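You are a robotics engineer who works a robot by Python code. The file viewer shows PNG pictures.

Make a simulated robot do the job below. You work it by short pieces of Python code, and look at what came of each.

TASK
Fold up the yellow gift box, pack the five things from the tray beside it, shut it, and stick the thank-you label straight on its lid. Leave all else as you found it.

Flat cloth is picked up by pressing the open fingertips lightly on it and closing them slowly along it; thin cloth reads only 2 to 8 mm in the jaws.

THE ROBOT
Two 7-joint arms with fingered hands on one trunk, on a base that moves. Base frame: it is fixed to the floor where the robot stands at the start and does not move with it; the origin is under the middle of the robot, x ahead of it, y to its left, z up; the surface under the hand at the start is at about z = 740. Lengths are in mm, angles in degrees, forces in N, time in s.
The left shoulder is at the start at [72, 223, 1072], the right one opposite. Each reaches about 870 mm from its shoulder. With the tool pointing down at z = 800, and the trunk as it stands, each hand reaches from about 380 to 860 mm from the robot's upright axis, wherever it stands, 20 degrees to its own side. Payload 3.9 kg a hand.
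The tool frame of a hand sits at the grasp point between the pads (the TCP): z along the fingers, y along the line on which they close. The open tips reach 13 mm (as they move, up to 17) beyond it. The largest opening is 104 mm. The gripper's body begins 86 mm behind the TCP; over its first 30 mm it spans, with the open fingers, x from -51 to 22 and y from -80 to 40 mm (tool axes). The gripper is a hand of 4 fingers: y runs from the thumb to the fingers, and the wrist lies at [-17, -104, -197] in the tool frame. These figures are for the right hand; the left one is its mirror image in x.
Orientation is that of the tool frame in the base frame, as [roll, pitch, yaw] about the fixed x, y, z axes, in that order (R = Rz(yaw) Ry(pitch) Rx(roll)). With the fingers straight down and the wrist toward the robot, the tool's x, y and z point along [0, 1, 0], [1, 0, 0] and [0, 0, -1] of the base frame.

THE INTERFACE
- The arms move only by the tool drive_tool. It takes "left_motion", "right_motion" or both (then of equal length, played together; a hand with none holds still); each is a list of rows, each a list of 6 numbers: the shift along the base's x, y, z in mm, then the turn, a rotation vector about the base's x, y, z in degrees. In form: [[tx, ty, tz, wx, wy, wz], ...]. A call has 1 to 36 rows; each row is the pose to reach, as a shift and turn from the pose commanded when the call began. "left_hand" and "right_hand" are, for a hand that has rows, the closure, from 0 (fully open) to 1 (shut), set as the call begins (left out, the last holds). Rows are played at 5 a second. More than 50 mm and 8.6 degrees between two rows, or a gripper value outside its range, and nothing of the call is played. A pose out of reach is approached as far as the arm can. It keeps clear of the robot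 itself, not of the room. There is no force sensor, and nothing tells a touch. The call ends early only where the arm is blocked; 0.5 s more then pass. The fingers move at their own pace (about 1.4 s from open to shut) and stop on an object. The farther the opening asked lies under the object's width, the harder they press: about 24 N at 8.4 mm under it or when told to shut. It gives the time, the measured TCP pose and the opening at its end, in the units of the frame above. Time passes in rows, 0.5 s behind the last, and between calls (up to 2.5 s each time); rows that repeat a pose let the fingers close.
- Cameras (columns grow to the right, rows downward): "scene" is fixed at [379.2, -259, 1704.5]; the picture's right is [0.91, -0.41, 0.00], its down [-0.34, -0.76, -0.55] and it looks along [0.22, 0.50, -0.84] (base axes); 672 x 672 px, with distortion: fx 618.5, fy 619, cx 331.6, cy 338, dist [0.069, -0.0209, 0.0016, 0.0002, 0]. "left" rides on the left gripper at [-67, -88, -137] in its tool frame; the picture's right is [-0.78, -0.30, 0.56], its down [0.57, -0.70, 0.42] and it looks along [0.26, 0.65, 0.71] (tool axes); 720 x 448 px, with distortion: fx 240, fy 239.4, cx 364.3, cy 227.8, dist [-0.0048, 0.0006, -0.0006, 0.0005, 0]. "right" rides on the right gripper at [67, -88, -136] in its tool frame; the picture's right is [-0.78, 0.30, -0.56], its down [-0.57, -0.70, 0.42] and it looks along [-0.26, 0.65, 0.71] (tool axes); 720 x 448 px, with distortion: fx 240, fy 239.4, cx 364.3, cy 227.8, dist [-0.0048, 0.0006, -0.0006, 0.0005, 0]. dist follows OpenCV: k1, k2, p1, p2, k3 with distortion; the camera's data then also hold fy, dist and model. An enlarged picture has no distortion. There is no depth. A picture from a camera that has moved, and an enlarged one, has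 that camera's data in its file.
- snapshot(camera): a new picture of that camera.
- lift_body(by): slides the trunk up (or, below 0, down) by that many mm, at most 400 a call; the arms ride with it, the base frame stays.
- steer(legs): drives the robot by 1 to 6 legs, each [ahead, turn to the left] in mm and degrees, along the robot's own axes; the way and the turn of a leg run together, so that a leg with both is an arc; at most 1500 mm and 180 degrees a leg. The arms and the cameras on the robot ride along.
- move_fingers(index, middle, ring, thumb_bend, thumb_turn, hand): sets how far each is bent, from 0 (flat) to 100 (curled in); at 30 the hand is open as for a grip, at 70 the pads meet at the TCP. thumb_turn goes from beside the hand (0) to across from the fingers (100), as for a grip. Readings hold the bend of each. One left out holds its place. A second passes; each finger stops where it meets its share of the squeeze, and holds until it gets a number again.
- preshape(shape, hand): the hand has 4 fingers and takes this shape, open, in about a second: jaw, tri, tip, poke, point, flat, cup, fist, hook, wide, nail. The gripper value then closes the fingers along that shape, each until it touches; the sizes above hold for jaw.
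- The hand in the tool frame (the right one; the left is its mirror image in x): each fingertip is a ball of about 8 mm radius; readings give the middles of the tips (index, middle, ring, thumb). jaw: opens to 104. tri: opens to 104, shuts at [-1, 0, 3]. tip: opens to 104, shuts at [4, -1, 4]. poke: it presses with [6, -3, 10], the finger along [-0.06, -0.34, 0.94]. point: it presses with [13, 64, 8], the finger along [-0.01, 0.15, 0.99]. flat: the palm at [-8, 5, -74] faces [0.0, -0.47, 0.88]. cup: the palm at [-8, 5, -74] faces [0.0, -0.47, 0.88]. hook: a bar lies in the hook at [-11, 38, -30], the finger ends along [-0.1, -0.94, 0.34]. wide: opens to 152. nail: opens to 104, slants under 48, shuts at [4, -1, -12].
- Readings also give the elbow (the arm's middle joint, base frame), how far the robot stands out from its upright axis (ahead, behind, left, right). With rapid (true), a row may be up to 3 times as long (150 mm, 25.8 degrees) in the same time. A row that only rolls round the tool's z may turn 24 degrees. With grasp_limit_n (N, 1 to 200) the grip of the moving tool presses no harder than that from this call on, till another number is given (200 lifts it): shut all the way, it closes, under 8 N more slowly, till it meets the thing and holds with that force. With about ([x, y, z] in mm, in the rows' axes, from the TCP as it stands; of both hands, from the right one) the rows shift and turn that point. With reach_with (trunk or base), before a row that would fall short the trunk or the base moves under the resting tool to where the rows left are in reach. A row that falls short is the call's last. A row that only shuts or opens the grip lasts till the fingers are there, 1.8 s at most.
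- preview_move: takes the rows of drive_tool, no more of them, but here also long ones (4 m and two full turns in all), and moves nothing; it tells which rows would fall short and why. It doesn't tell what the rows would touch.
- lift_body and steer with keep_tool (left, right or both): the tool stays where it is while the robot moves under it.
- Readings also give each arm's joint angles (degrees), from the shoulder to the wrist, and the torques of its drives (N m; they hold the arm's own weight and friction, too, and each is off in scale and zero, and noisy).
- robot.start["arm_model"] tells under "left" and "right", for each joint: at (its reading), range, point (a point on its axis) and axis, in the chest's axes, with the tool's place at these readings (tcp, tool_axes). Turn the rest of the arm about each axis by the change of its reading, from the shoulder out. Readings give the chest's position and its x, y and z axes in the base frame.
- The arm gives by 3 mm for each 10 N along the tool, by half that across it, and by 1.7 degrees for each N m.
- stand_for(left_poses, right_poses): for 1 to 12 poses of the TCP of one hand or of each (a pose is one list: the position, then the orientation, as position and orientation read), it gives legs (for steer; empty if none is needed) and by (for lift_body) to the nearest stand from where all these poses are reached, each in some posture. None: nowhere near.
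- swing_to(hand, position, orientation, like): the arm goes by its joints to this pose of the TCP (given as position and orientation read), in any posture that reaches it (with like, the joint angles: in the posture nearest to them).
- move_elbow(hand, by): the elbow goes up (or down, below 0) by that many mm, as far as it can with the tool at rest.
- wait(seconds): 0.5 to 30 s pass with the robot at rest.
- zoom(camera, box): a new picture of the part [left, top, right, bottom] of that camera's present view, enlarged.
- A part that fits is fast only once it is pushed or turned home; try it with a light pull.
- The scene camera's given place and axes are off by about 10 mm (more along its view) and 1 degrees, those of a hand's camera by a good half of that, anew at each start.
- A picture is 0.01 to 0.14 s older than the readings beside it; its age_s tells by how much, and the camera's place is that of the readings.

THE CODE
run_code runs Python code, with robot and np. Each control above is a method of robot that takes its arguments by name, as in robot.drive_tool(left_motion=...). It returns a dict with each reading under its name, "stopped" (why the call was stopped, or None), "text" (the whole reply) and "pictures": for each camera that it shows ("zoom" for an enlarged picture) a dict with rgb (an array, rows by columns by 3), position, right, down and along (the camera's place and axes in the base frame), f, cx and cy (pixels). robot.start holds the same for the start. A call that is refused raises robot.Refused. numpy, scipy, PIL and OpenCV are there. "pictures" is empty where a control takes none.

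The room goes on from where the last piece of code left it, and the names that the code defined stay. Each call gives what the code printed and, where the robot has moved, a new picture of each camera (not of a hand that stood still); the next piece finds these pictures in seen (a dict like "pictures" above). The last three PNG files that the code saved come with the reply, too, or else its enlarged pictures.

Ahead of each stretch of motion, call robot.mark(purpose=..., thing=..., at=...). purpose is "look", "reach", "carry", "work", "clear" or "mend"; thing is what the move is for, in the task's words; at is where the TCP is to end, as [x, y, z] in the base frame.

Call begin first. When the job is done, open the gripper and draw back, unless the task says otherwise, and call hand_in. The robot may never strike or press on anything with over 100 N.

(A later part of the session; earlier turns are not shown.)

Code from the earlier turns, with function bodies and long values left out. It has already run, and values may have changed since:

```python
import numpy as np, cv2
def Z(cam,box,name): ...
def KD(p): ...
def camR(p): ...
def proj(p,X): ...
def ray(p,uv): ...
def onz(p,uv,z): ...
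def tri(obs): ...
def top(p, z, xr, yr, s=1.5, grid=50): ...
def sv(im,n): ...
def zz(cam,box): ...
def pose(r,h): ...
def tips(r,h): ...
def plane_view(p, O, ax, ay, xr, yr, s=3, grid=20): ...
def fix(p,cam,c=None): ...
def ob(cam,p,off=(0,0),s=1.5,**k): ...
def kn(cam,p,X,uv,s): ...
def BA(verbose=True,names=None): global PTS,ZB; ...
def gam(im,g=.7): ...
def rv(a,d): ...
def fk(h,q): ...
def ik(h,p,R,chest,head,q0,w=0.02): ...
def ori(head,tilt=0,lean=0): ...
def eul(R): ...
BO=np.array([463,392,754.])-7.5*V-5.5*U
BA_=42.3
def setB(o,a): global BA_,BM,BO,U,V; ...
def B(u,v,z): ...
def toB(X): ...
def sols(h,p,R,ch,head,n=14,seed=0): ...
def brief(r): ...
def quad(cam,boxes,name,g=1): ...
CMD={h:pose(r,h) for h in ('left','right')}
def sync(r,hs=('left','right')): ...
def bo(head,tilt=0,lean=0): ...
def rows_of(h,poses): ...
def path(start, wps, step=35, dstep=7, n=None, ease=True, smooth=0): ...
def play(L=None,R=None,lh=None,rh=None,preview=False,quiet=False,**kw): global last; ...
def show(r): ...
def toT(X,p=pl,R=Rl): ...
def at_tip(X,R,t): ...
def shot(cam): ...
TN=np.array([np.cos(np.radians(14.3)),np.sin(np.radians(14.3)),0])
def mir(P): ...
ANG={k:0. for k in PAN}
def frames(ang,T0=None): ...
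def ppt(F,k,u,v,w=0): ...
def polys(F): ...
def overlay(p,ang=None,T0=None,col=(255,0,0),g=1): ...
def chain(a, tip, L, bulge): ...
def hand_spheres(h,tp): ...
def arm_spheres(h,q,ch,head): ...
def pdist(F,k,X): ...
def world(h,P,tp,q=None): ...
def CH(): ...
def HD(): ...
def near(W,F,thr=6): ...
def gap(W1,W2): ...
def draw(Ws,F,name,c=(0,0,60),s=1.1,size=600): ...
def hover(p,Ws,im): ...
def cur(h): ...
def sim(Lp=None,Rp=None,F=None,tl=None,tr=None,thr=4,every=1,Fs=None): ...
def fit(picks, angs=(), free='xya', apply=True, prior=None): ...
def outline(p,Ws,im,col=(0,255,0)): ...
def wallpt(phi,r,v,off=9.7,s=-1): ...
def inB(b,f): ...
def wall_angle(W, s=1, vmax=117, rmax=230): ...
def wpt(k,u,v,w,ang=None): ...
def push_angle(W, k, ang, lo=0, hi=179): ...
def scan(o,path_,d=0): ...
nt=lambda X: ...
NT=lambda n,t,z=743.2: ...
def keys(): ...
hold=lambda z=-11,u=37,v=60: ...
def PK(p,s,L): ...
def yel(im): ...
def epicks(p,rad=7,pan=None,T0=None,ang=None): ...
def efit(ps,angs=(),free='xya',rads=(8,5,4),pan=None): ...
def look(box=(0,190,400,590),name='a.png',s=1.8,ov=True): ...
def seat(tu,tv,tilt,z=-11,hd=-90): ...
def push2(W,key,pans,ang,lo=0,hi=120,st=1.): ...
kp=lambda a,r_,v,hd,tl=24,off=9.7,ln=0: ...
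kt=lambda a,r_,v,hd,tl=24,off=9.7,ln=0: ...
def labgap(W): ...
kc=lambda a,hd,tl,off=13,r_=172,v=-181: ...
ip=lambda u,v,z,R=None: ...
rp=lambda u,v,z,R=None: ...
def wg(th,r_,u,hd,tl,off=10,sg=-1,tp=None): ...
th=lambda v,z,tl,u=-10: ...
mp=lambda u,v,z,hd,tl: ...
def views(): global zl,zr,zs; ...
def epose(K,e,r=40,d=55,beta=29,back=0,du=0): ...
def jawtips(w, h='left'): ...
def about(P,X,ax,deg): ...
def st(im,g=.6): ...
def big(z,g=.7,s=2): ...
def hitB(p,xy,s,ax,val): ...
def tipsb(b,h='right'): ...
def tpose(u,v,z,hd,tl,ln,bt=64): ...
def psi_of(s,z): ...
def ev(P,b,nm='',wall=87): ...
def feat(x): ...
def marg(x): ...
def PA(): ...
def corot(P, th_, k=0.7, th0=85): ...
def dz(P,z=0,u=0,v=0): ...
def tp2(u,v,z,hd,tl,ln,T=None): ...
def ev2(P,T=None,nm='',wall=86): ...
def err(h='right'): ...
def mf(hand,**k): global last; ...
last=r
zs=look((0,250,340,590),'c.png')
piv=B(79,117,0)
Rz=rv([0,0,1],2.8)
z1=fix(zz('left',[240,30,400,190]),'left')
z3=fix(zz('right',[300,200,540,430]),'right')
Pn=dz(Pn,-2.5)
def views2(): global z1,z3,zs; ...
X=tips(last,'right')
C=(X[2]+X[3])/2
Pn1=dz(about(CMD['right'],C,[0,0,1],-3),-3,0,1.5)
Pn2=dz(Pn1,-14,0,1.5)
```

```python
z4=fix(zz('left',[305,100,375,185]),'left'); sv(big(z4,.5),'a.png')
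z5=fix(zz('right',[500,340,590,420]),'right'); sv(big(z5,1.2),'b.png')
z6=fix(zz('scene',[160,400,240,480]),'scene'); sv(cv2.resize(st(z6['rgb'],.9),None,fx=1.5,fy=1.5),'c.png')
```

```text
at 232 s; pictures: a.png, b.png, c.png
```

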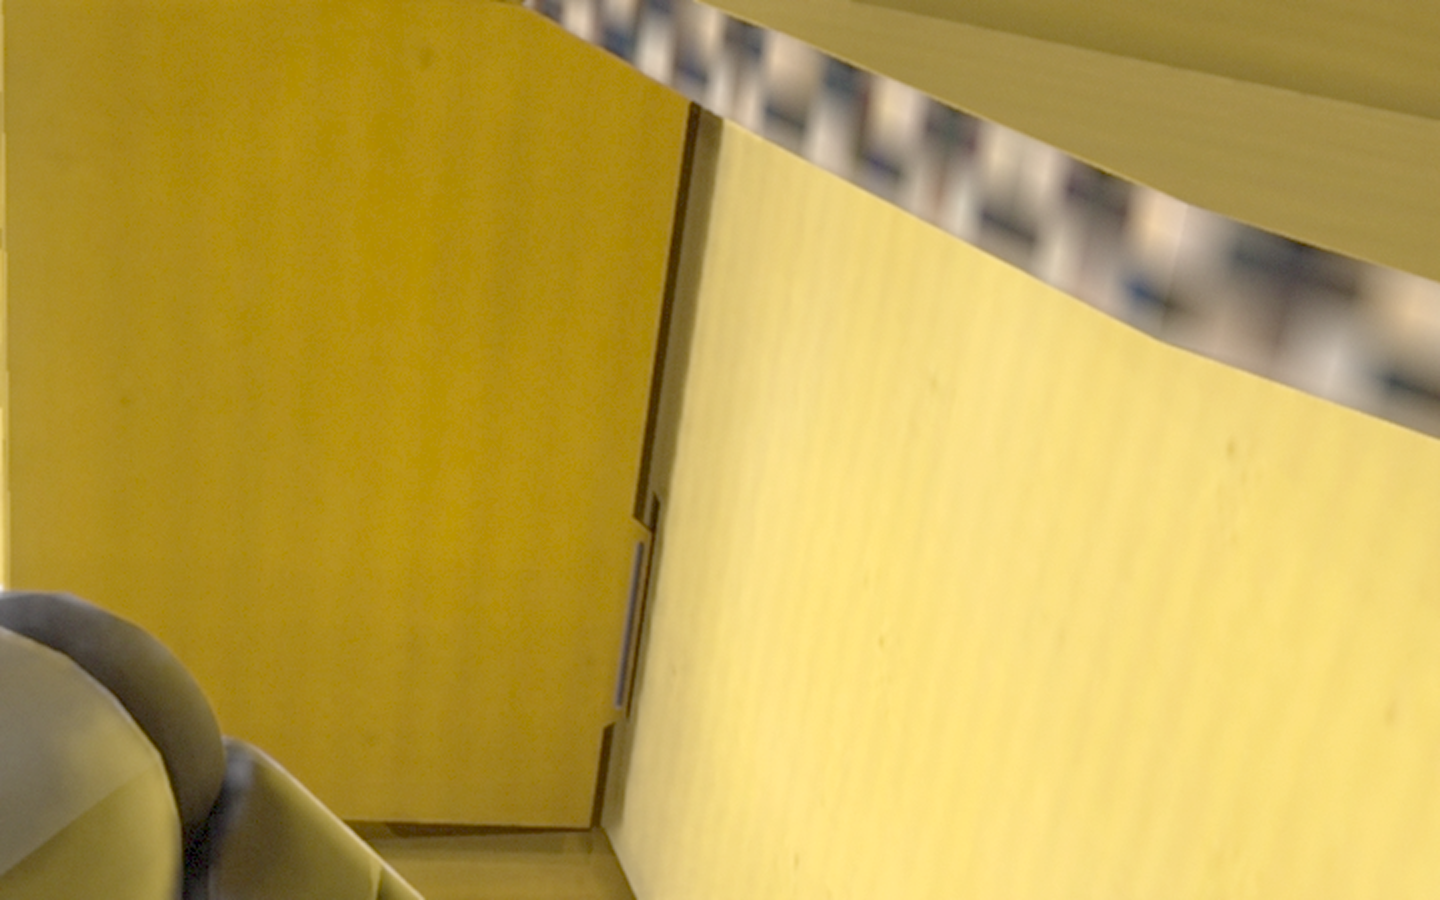

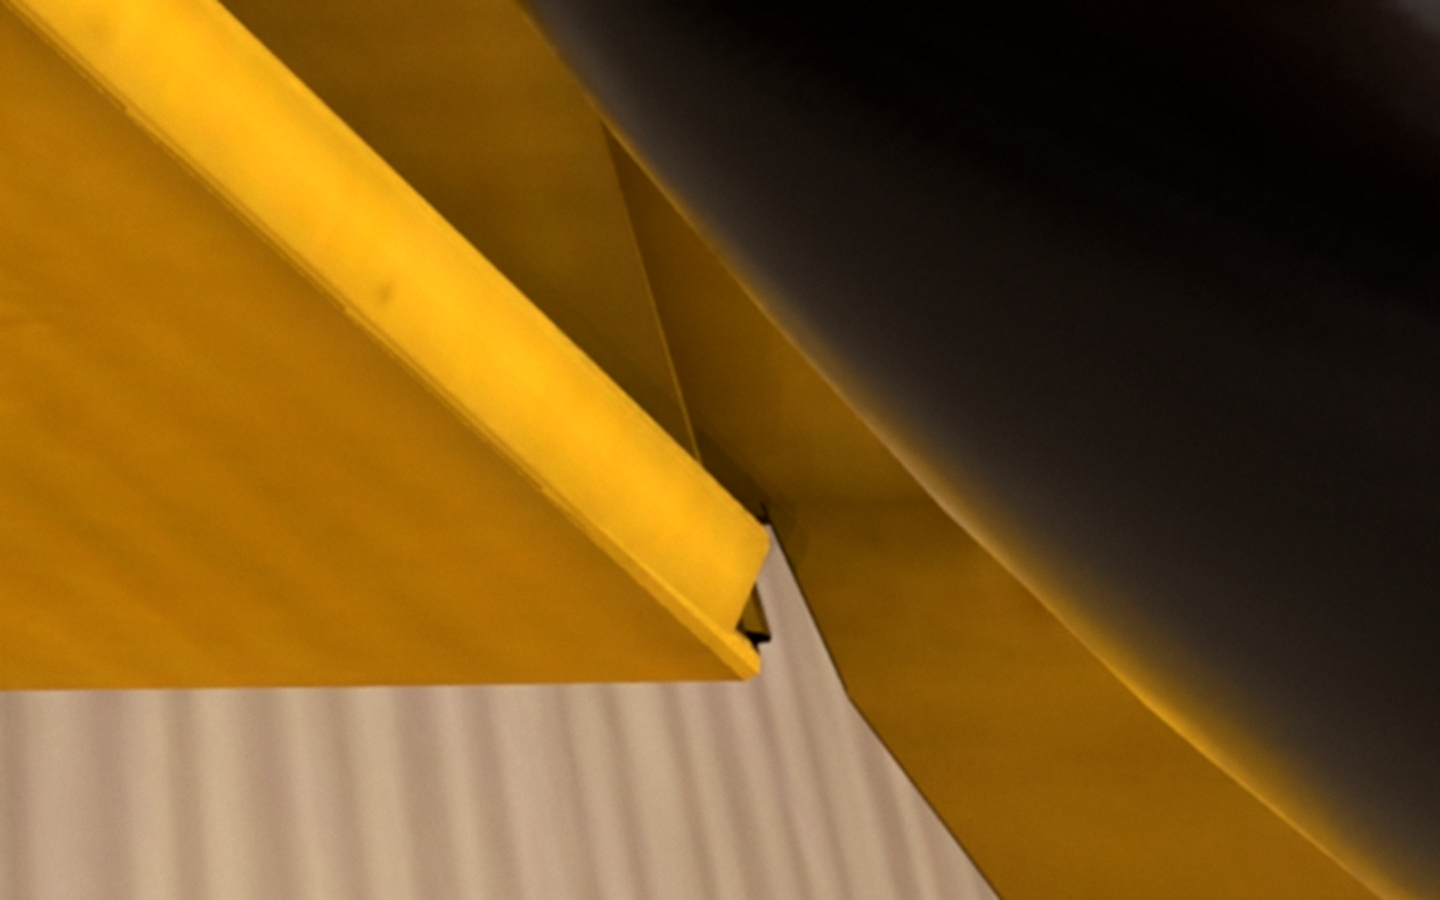

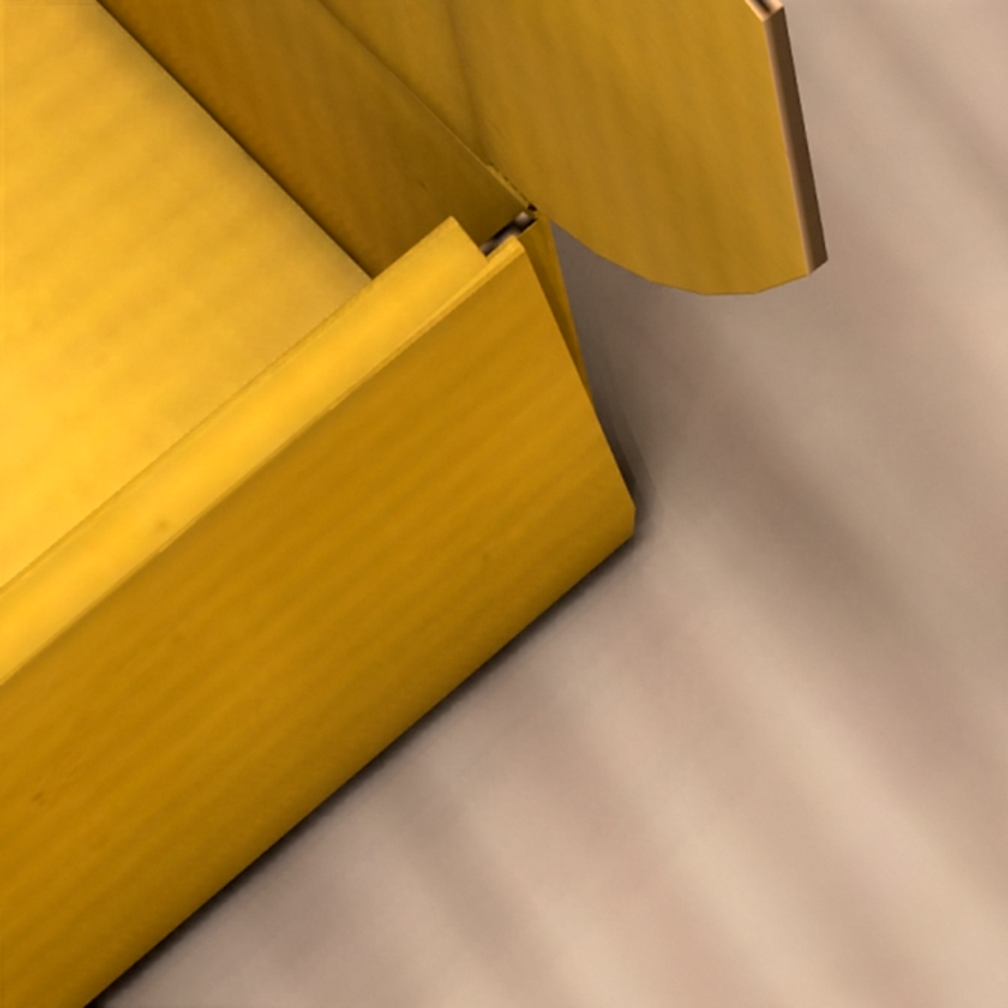

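```python
sh=48*TN if len(TN)==3 else np.r_[48*TN,0]
Lp=path(CMD['left'],[(CMD['left'][0]+sh,CMD['left'][1])],n=6); Rp=path(CMD['right'],[(CMD['right'][0]+sh+[0,0,-2],CMD['right'][1])],n=6)
robot.mark(purpose="carry",thing="yellow gift box: onto the table",at=[float(x) for x in Rp[-1][0]])
r=play(Lp,Rp); setB(BO+sh,BA_)
robot.mark(purpose="work",thing="yellow gift box: press the right tabs into their slots",at=[float(x) for x in dz(CMD['right'],-7)[0]])
r=play(None,path(CMD['right'],[dz(CMD['right'],-7)],n=3,ease=False))
z4=fix(zz('left',[305,100,375,185]),'left'); sv(big(z4,.5),'a.png')
z5=fix(zz('right',[500,340,590,420]),'right'); sv(big(z5,1.2),'b.png')
zs=look((0,200,380,580),'c.png',s=1.5)
```

```text
t=233.3 stopped=None base=[-190.6, 167.4, 15.5] chest=[-194.6, 169.5, 1143.4]
 left B[ 71.3 114.   39.3] w=0.1 bend=[71.0, 71.0, 71.0, 70.0, 100.0] q=[4, 36, -28, 121, 43, -52, -65] elbow=[-186.7, 566.3, 905.2]
 right B[ -25.  -108.4   37.2] w=69.4 bend=[32.0, 0.0, 75.0, 58.0, 100.0] q=[9, 34, -19, 117, 73, -82, -62] elbow=[50.5, -153.4, 907.2]
   left err [-1.6  2.   0.5] [-0.   0.1 -0.1] tips [[67.9, 109.3, 32.3], [82.1, 108.5, 43.4], [93.2, 106.7, 58.1], [73.9, 121.3, 37.4]]
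   right err [ 0.6 -0.2  0.2] [-0.2 -0.1  0.4] tips [[-39.9, -52.4, 38.7], [-22.0, -5.1, 70.9], [3.4, -111.7, 47.4], [-20.2, -134.8, 35.7]]
t=234.4 stopped=None base=[-190.6, 167.4, 15.5] chest=[-193.8, 167.9, 1143.4]
 left B[ 23.5 118.5  39.4] w=0.1 bend=[71.0, 71.0, 71.0, 70.0, 100.0] q=[4, 36, -28, 121, 43, -52, -65] elbow=[-186.7, 566.3, 905.2]
 right B[ -73.7 -103.3   33.5] w=71.9 bend=[30.0, 0.0, 75.0, 56.0, 100.0] q=[9, 34, -19, 116, 73, -82, -62] elbow=[43.6, -155.5, 903.6]
   left err [-1.6  1.5  0.6] [ 0.1 -0.  -0.2] tips [[20.1, 113.8, 32.4], [34.8, 112.6, 43.6], [46.0, 111.2, 57.8], [26.1, 125.8, 37.5]]
   right err [-0.4 -0.   3.5] [-0.3 -0.5  0.3] tips [[-88.5, -45.2, 35.8], [-69.9, 0.7, 67.2], [-46.0, -107.9, 45.2], [-69.0, -129.6, 32.1]]
at 234 s; pictures: scene, right, left, a.png, b.png, c.png
```

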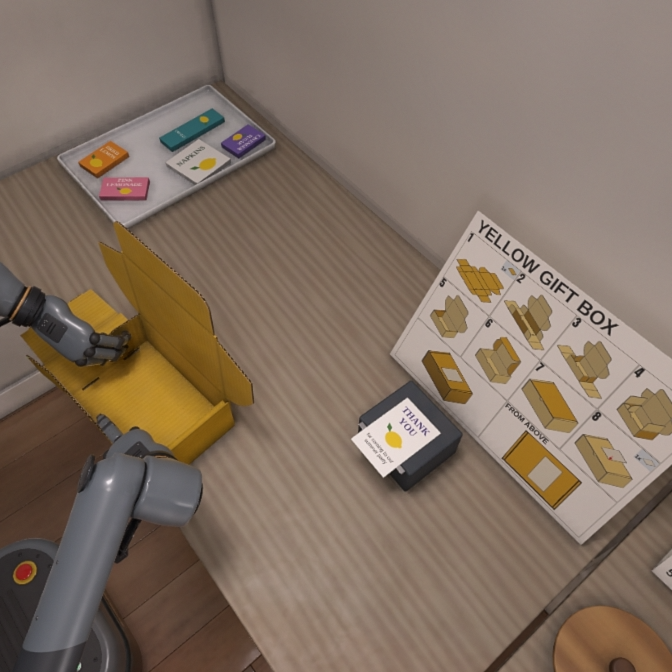

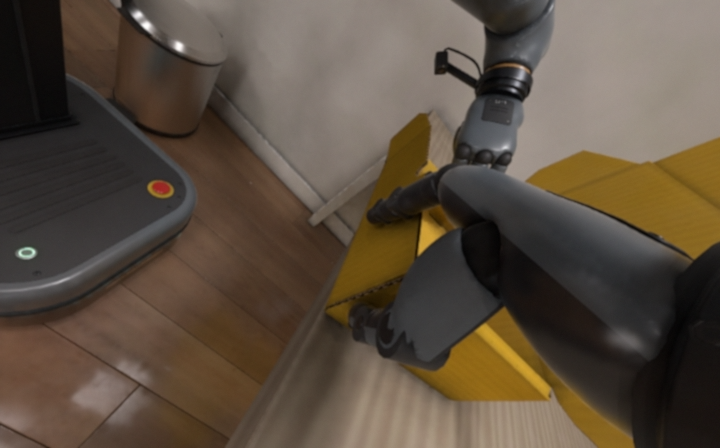

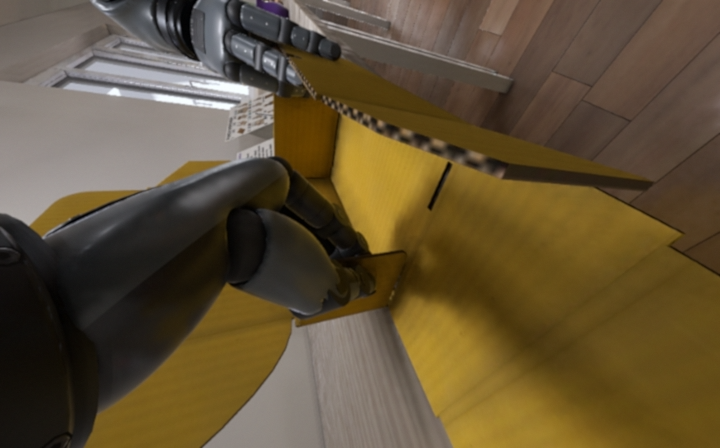

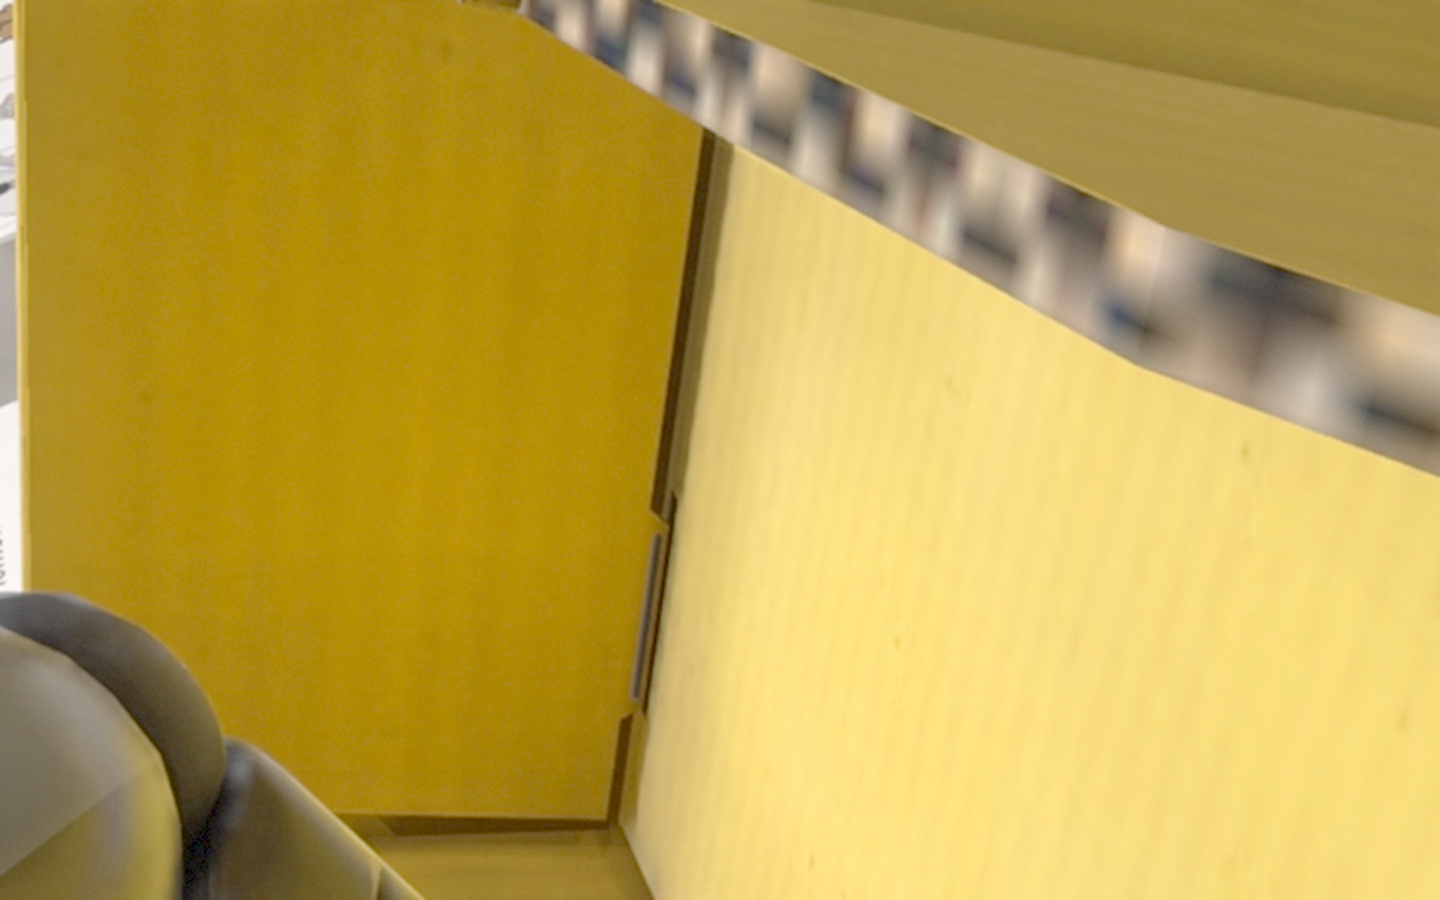

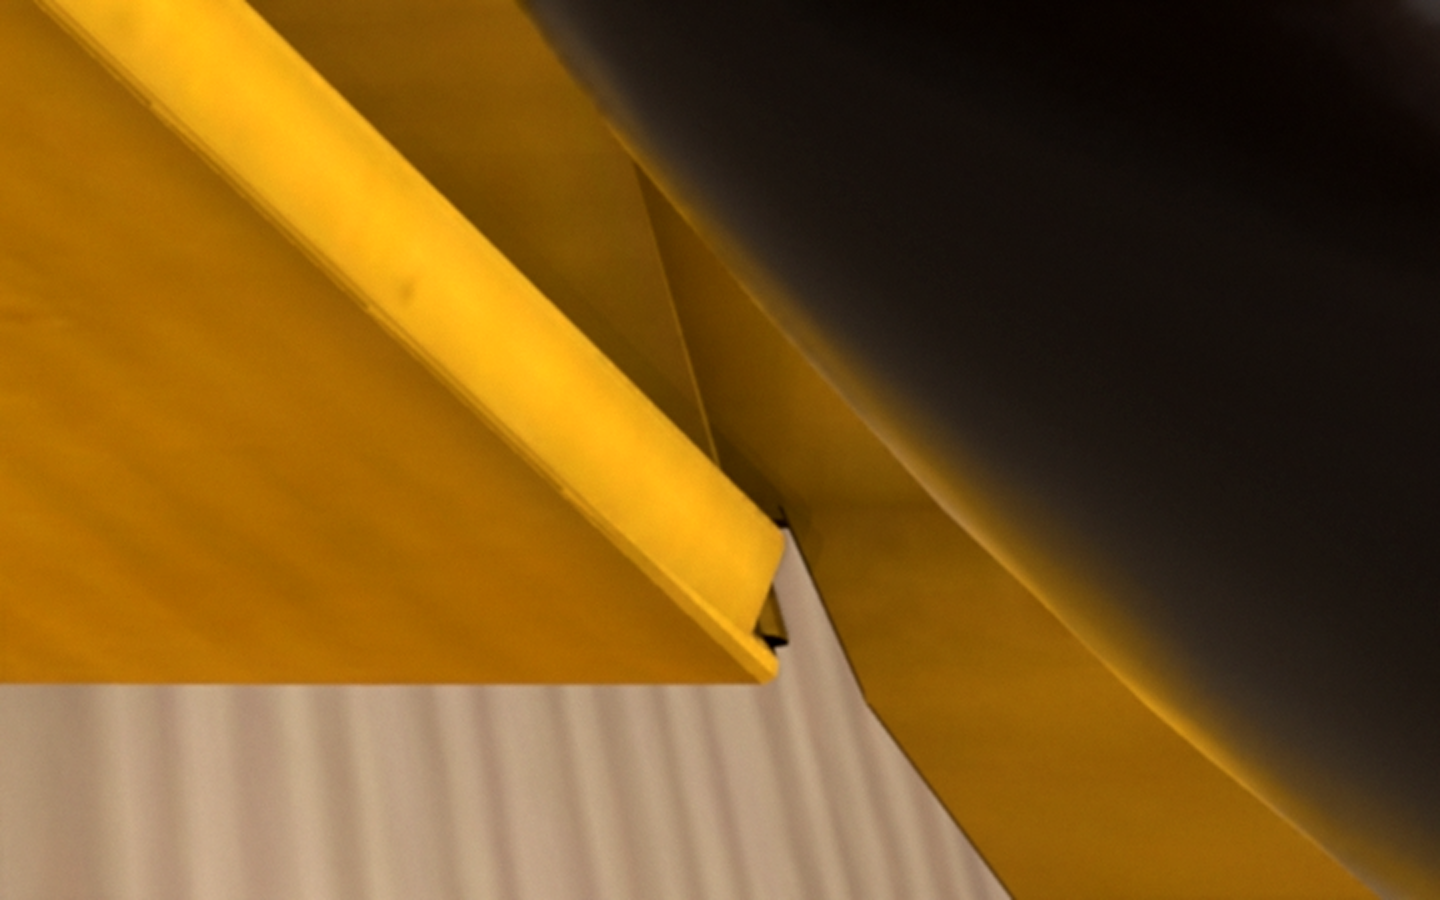

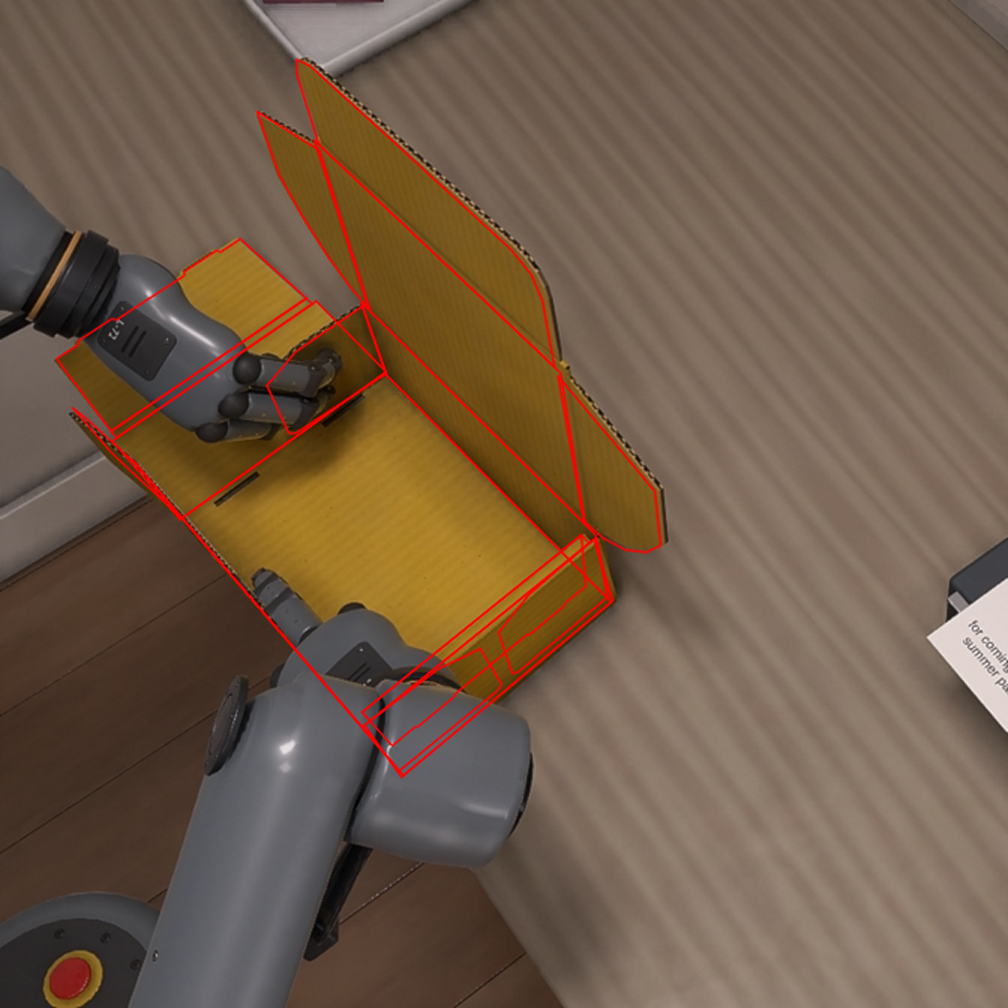

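```python
r=play(None,path(CMD['right'],[dz(CMD['right'],-6)],n=2,ease=False))
z4=fix(zz('left',[305,100,375,185]),'left'); sv(big(z4,.5),'a.png')
z5=fix(zz('right',[500,340,590,420]),'right'); sv(big(z5,1.2),'b.png')
```

```text
t=235.3 stopped=None base=[-190.6, 167.4, 15.5] chest=[-194.0, 168.0, 1143.3]
 left B[ 23.5 118.9  39.4] w=0.1 bend=[71.0, 71.0, 71.0, 70.0, 100.0] q=[4, 36, -28, 121, 43, -52, -65] elbow=[-186.7, 566.3, 905.2]
 right B[ -73.  -103.3   28.8] w=71.5 bend=[30.0, 0.0, 75.0, 50.0, 100.0] q=[9, 34, -19, 116, 72, -81, -63] elbow=[43.6, -155.5, 903.6]
   left err [-1.6  1.9  0.6] [ 0.1 -0.  -0.2] tips [[20.1, 114.2, 32.4], [34.8, 112.9, 43.6], [46.0, 111.5, 57.8], [26.1, 126.2, 37.5]]
   right err [ 0.3 -0.   4.8] [-0.4 -0.6  0.3] tips [[-87.8, -45.2, 31.0], [-69.6, 1.2, 64.8], [-45.0, -108.8, 39.3], [-69.0, -129.0, 27.6]]
at 235 s; pictures: scene, right, a.png, b.png
```

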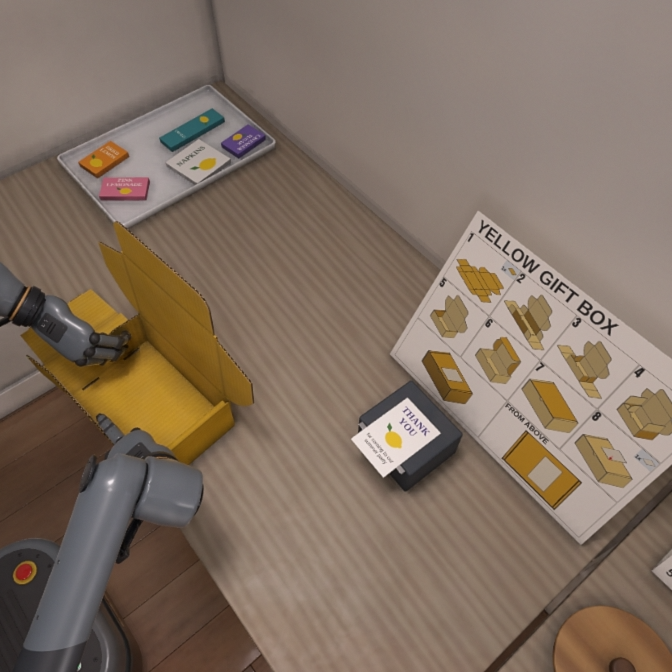

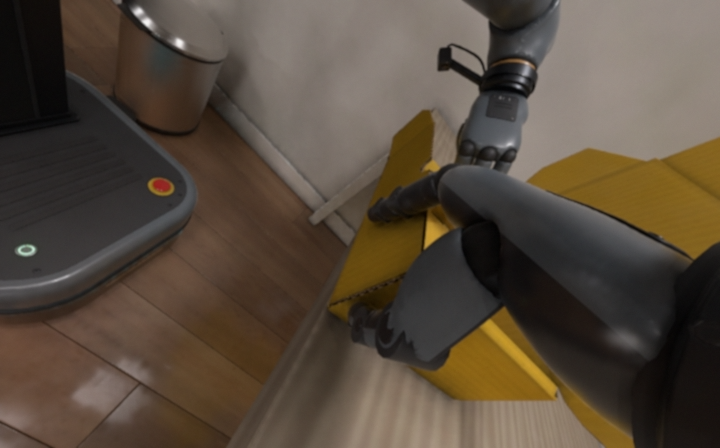

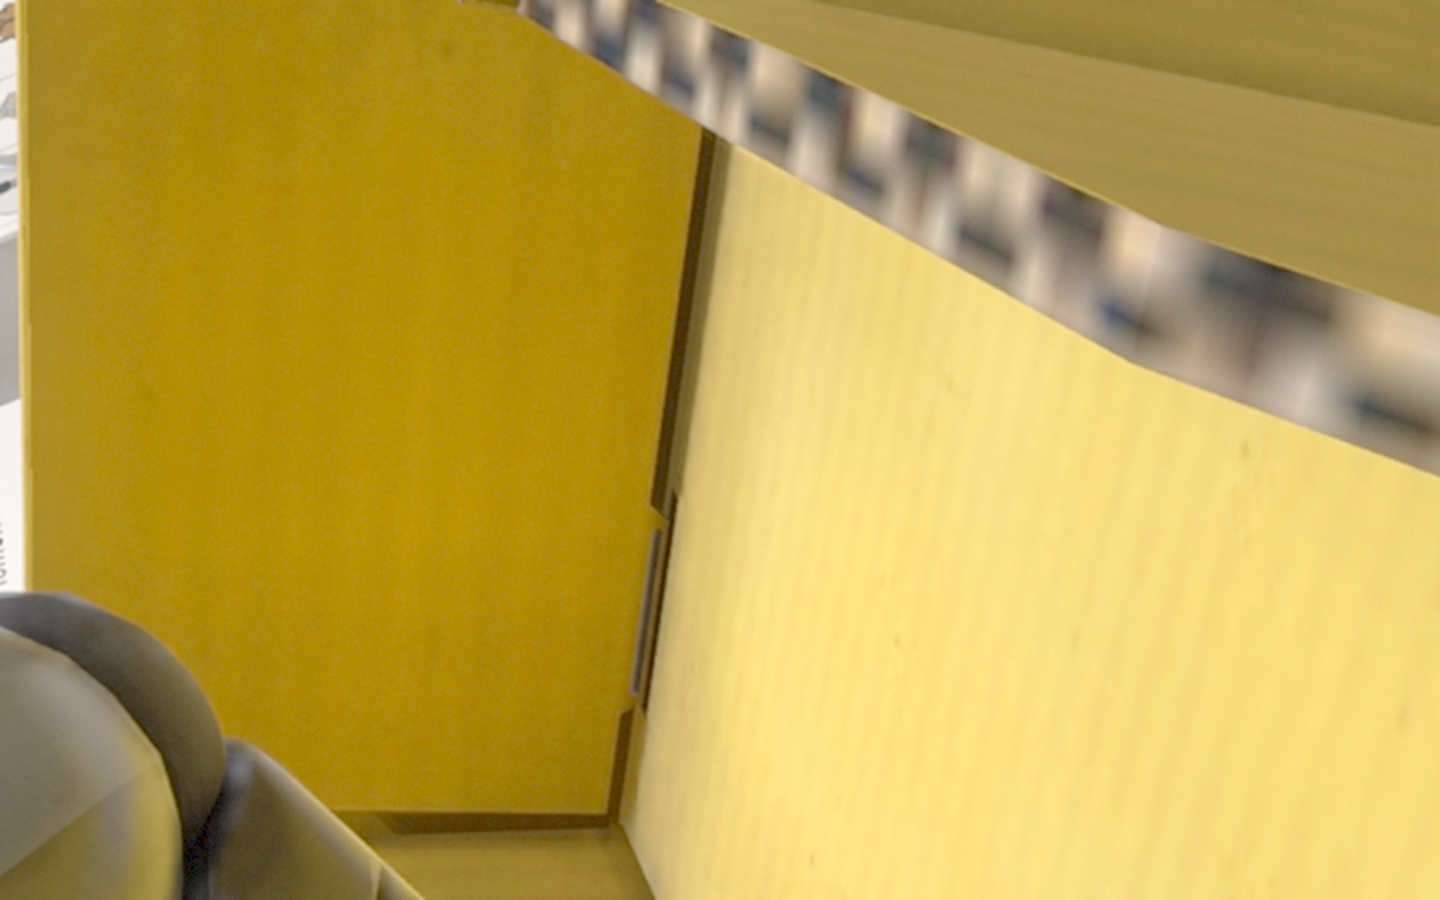

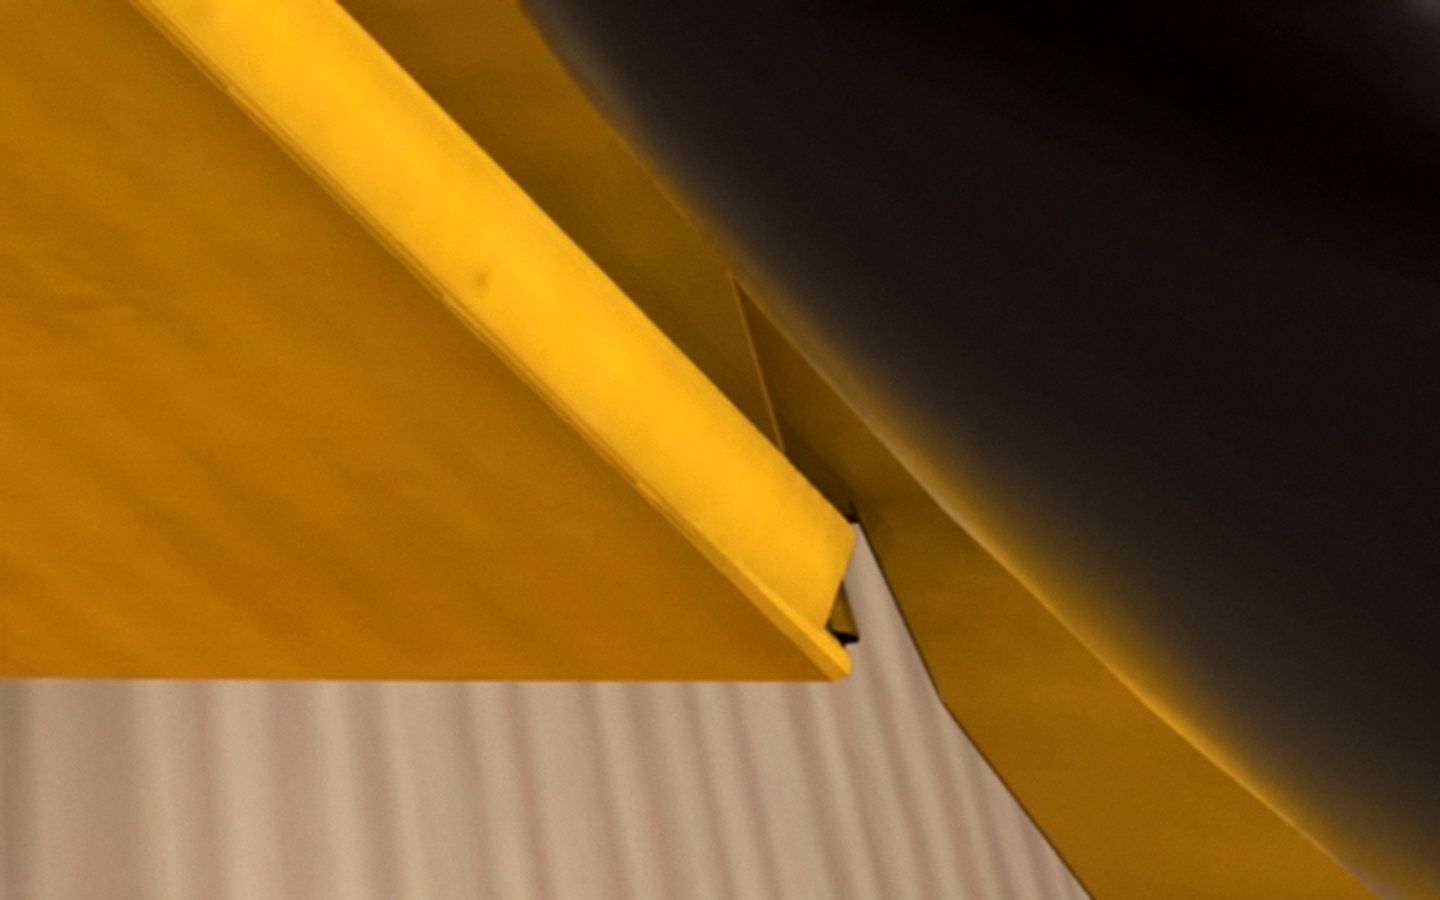

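```python
robot.mark(purpose="work",thing="yellow gift box: check that the right tabs hold",at=[float(x) for x in CMD['right'][0]])
r=mf('right',ring=68); print(last['right_fingertips'])
z4=fix(zz('left',[305,100,375,185]),'left'); sv(big(z4,.5),'a.png')
z5=fix(zz('right',[500,340,590,420]),'right'); sv(big(z5,1.2),'b.png')
z1=fix(zz('left',[240,30,400,190]),'left'); sv(big(z1,.7),'c.png')
```

```text
t=236.2 stopped=None base=[-190.6, 167.4, 15.5] chest=[-193.7, 168.5, 1142.0]
 left B[ 25.6 118.1  39.2] w=0.1 bend=[70.0, 71.0, 71.0, 70.0, 100.0] q=[4, 36, -28, 121, 43, -52, -65] elbow=[-180.2, 566.0, 901.0]
 right B[ -72.5 -102.5   24.2] w=72.0 bend=[26.0, 0.0, 62.0, 50.0, 100.0] q=[8, 34, -19, 116, 72, -81, -63] elbow=[40.7, -154.8, 905.8]
   left err [0.5 1.1 0.4] [ 0.2  0.1 -0.1] tips [[22.1, 113.4, 32.1], [35.2, 112.2, 43.3], [47.8, 112.1, 58.3], [27.3, 126.2, 36.2]]
   right err [0.8 0.8 0.2] [-0.3 -0.1  0.4] tips [[-89.0, -39.2, 29.0], [-70.1, 3.5, 60.8], [-42.0, -84.5, 26.0], [-70.6, -125.1, 24.1]]
[[13.6, 64.2, 1.0], [-10.5, 109.3, -23.0], [-31.1, 16.6, 4.0], [-1.1, -22.5, -2.4]]
at 236 s; pictures: scene, right, a.png, b.png, c.png
```

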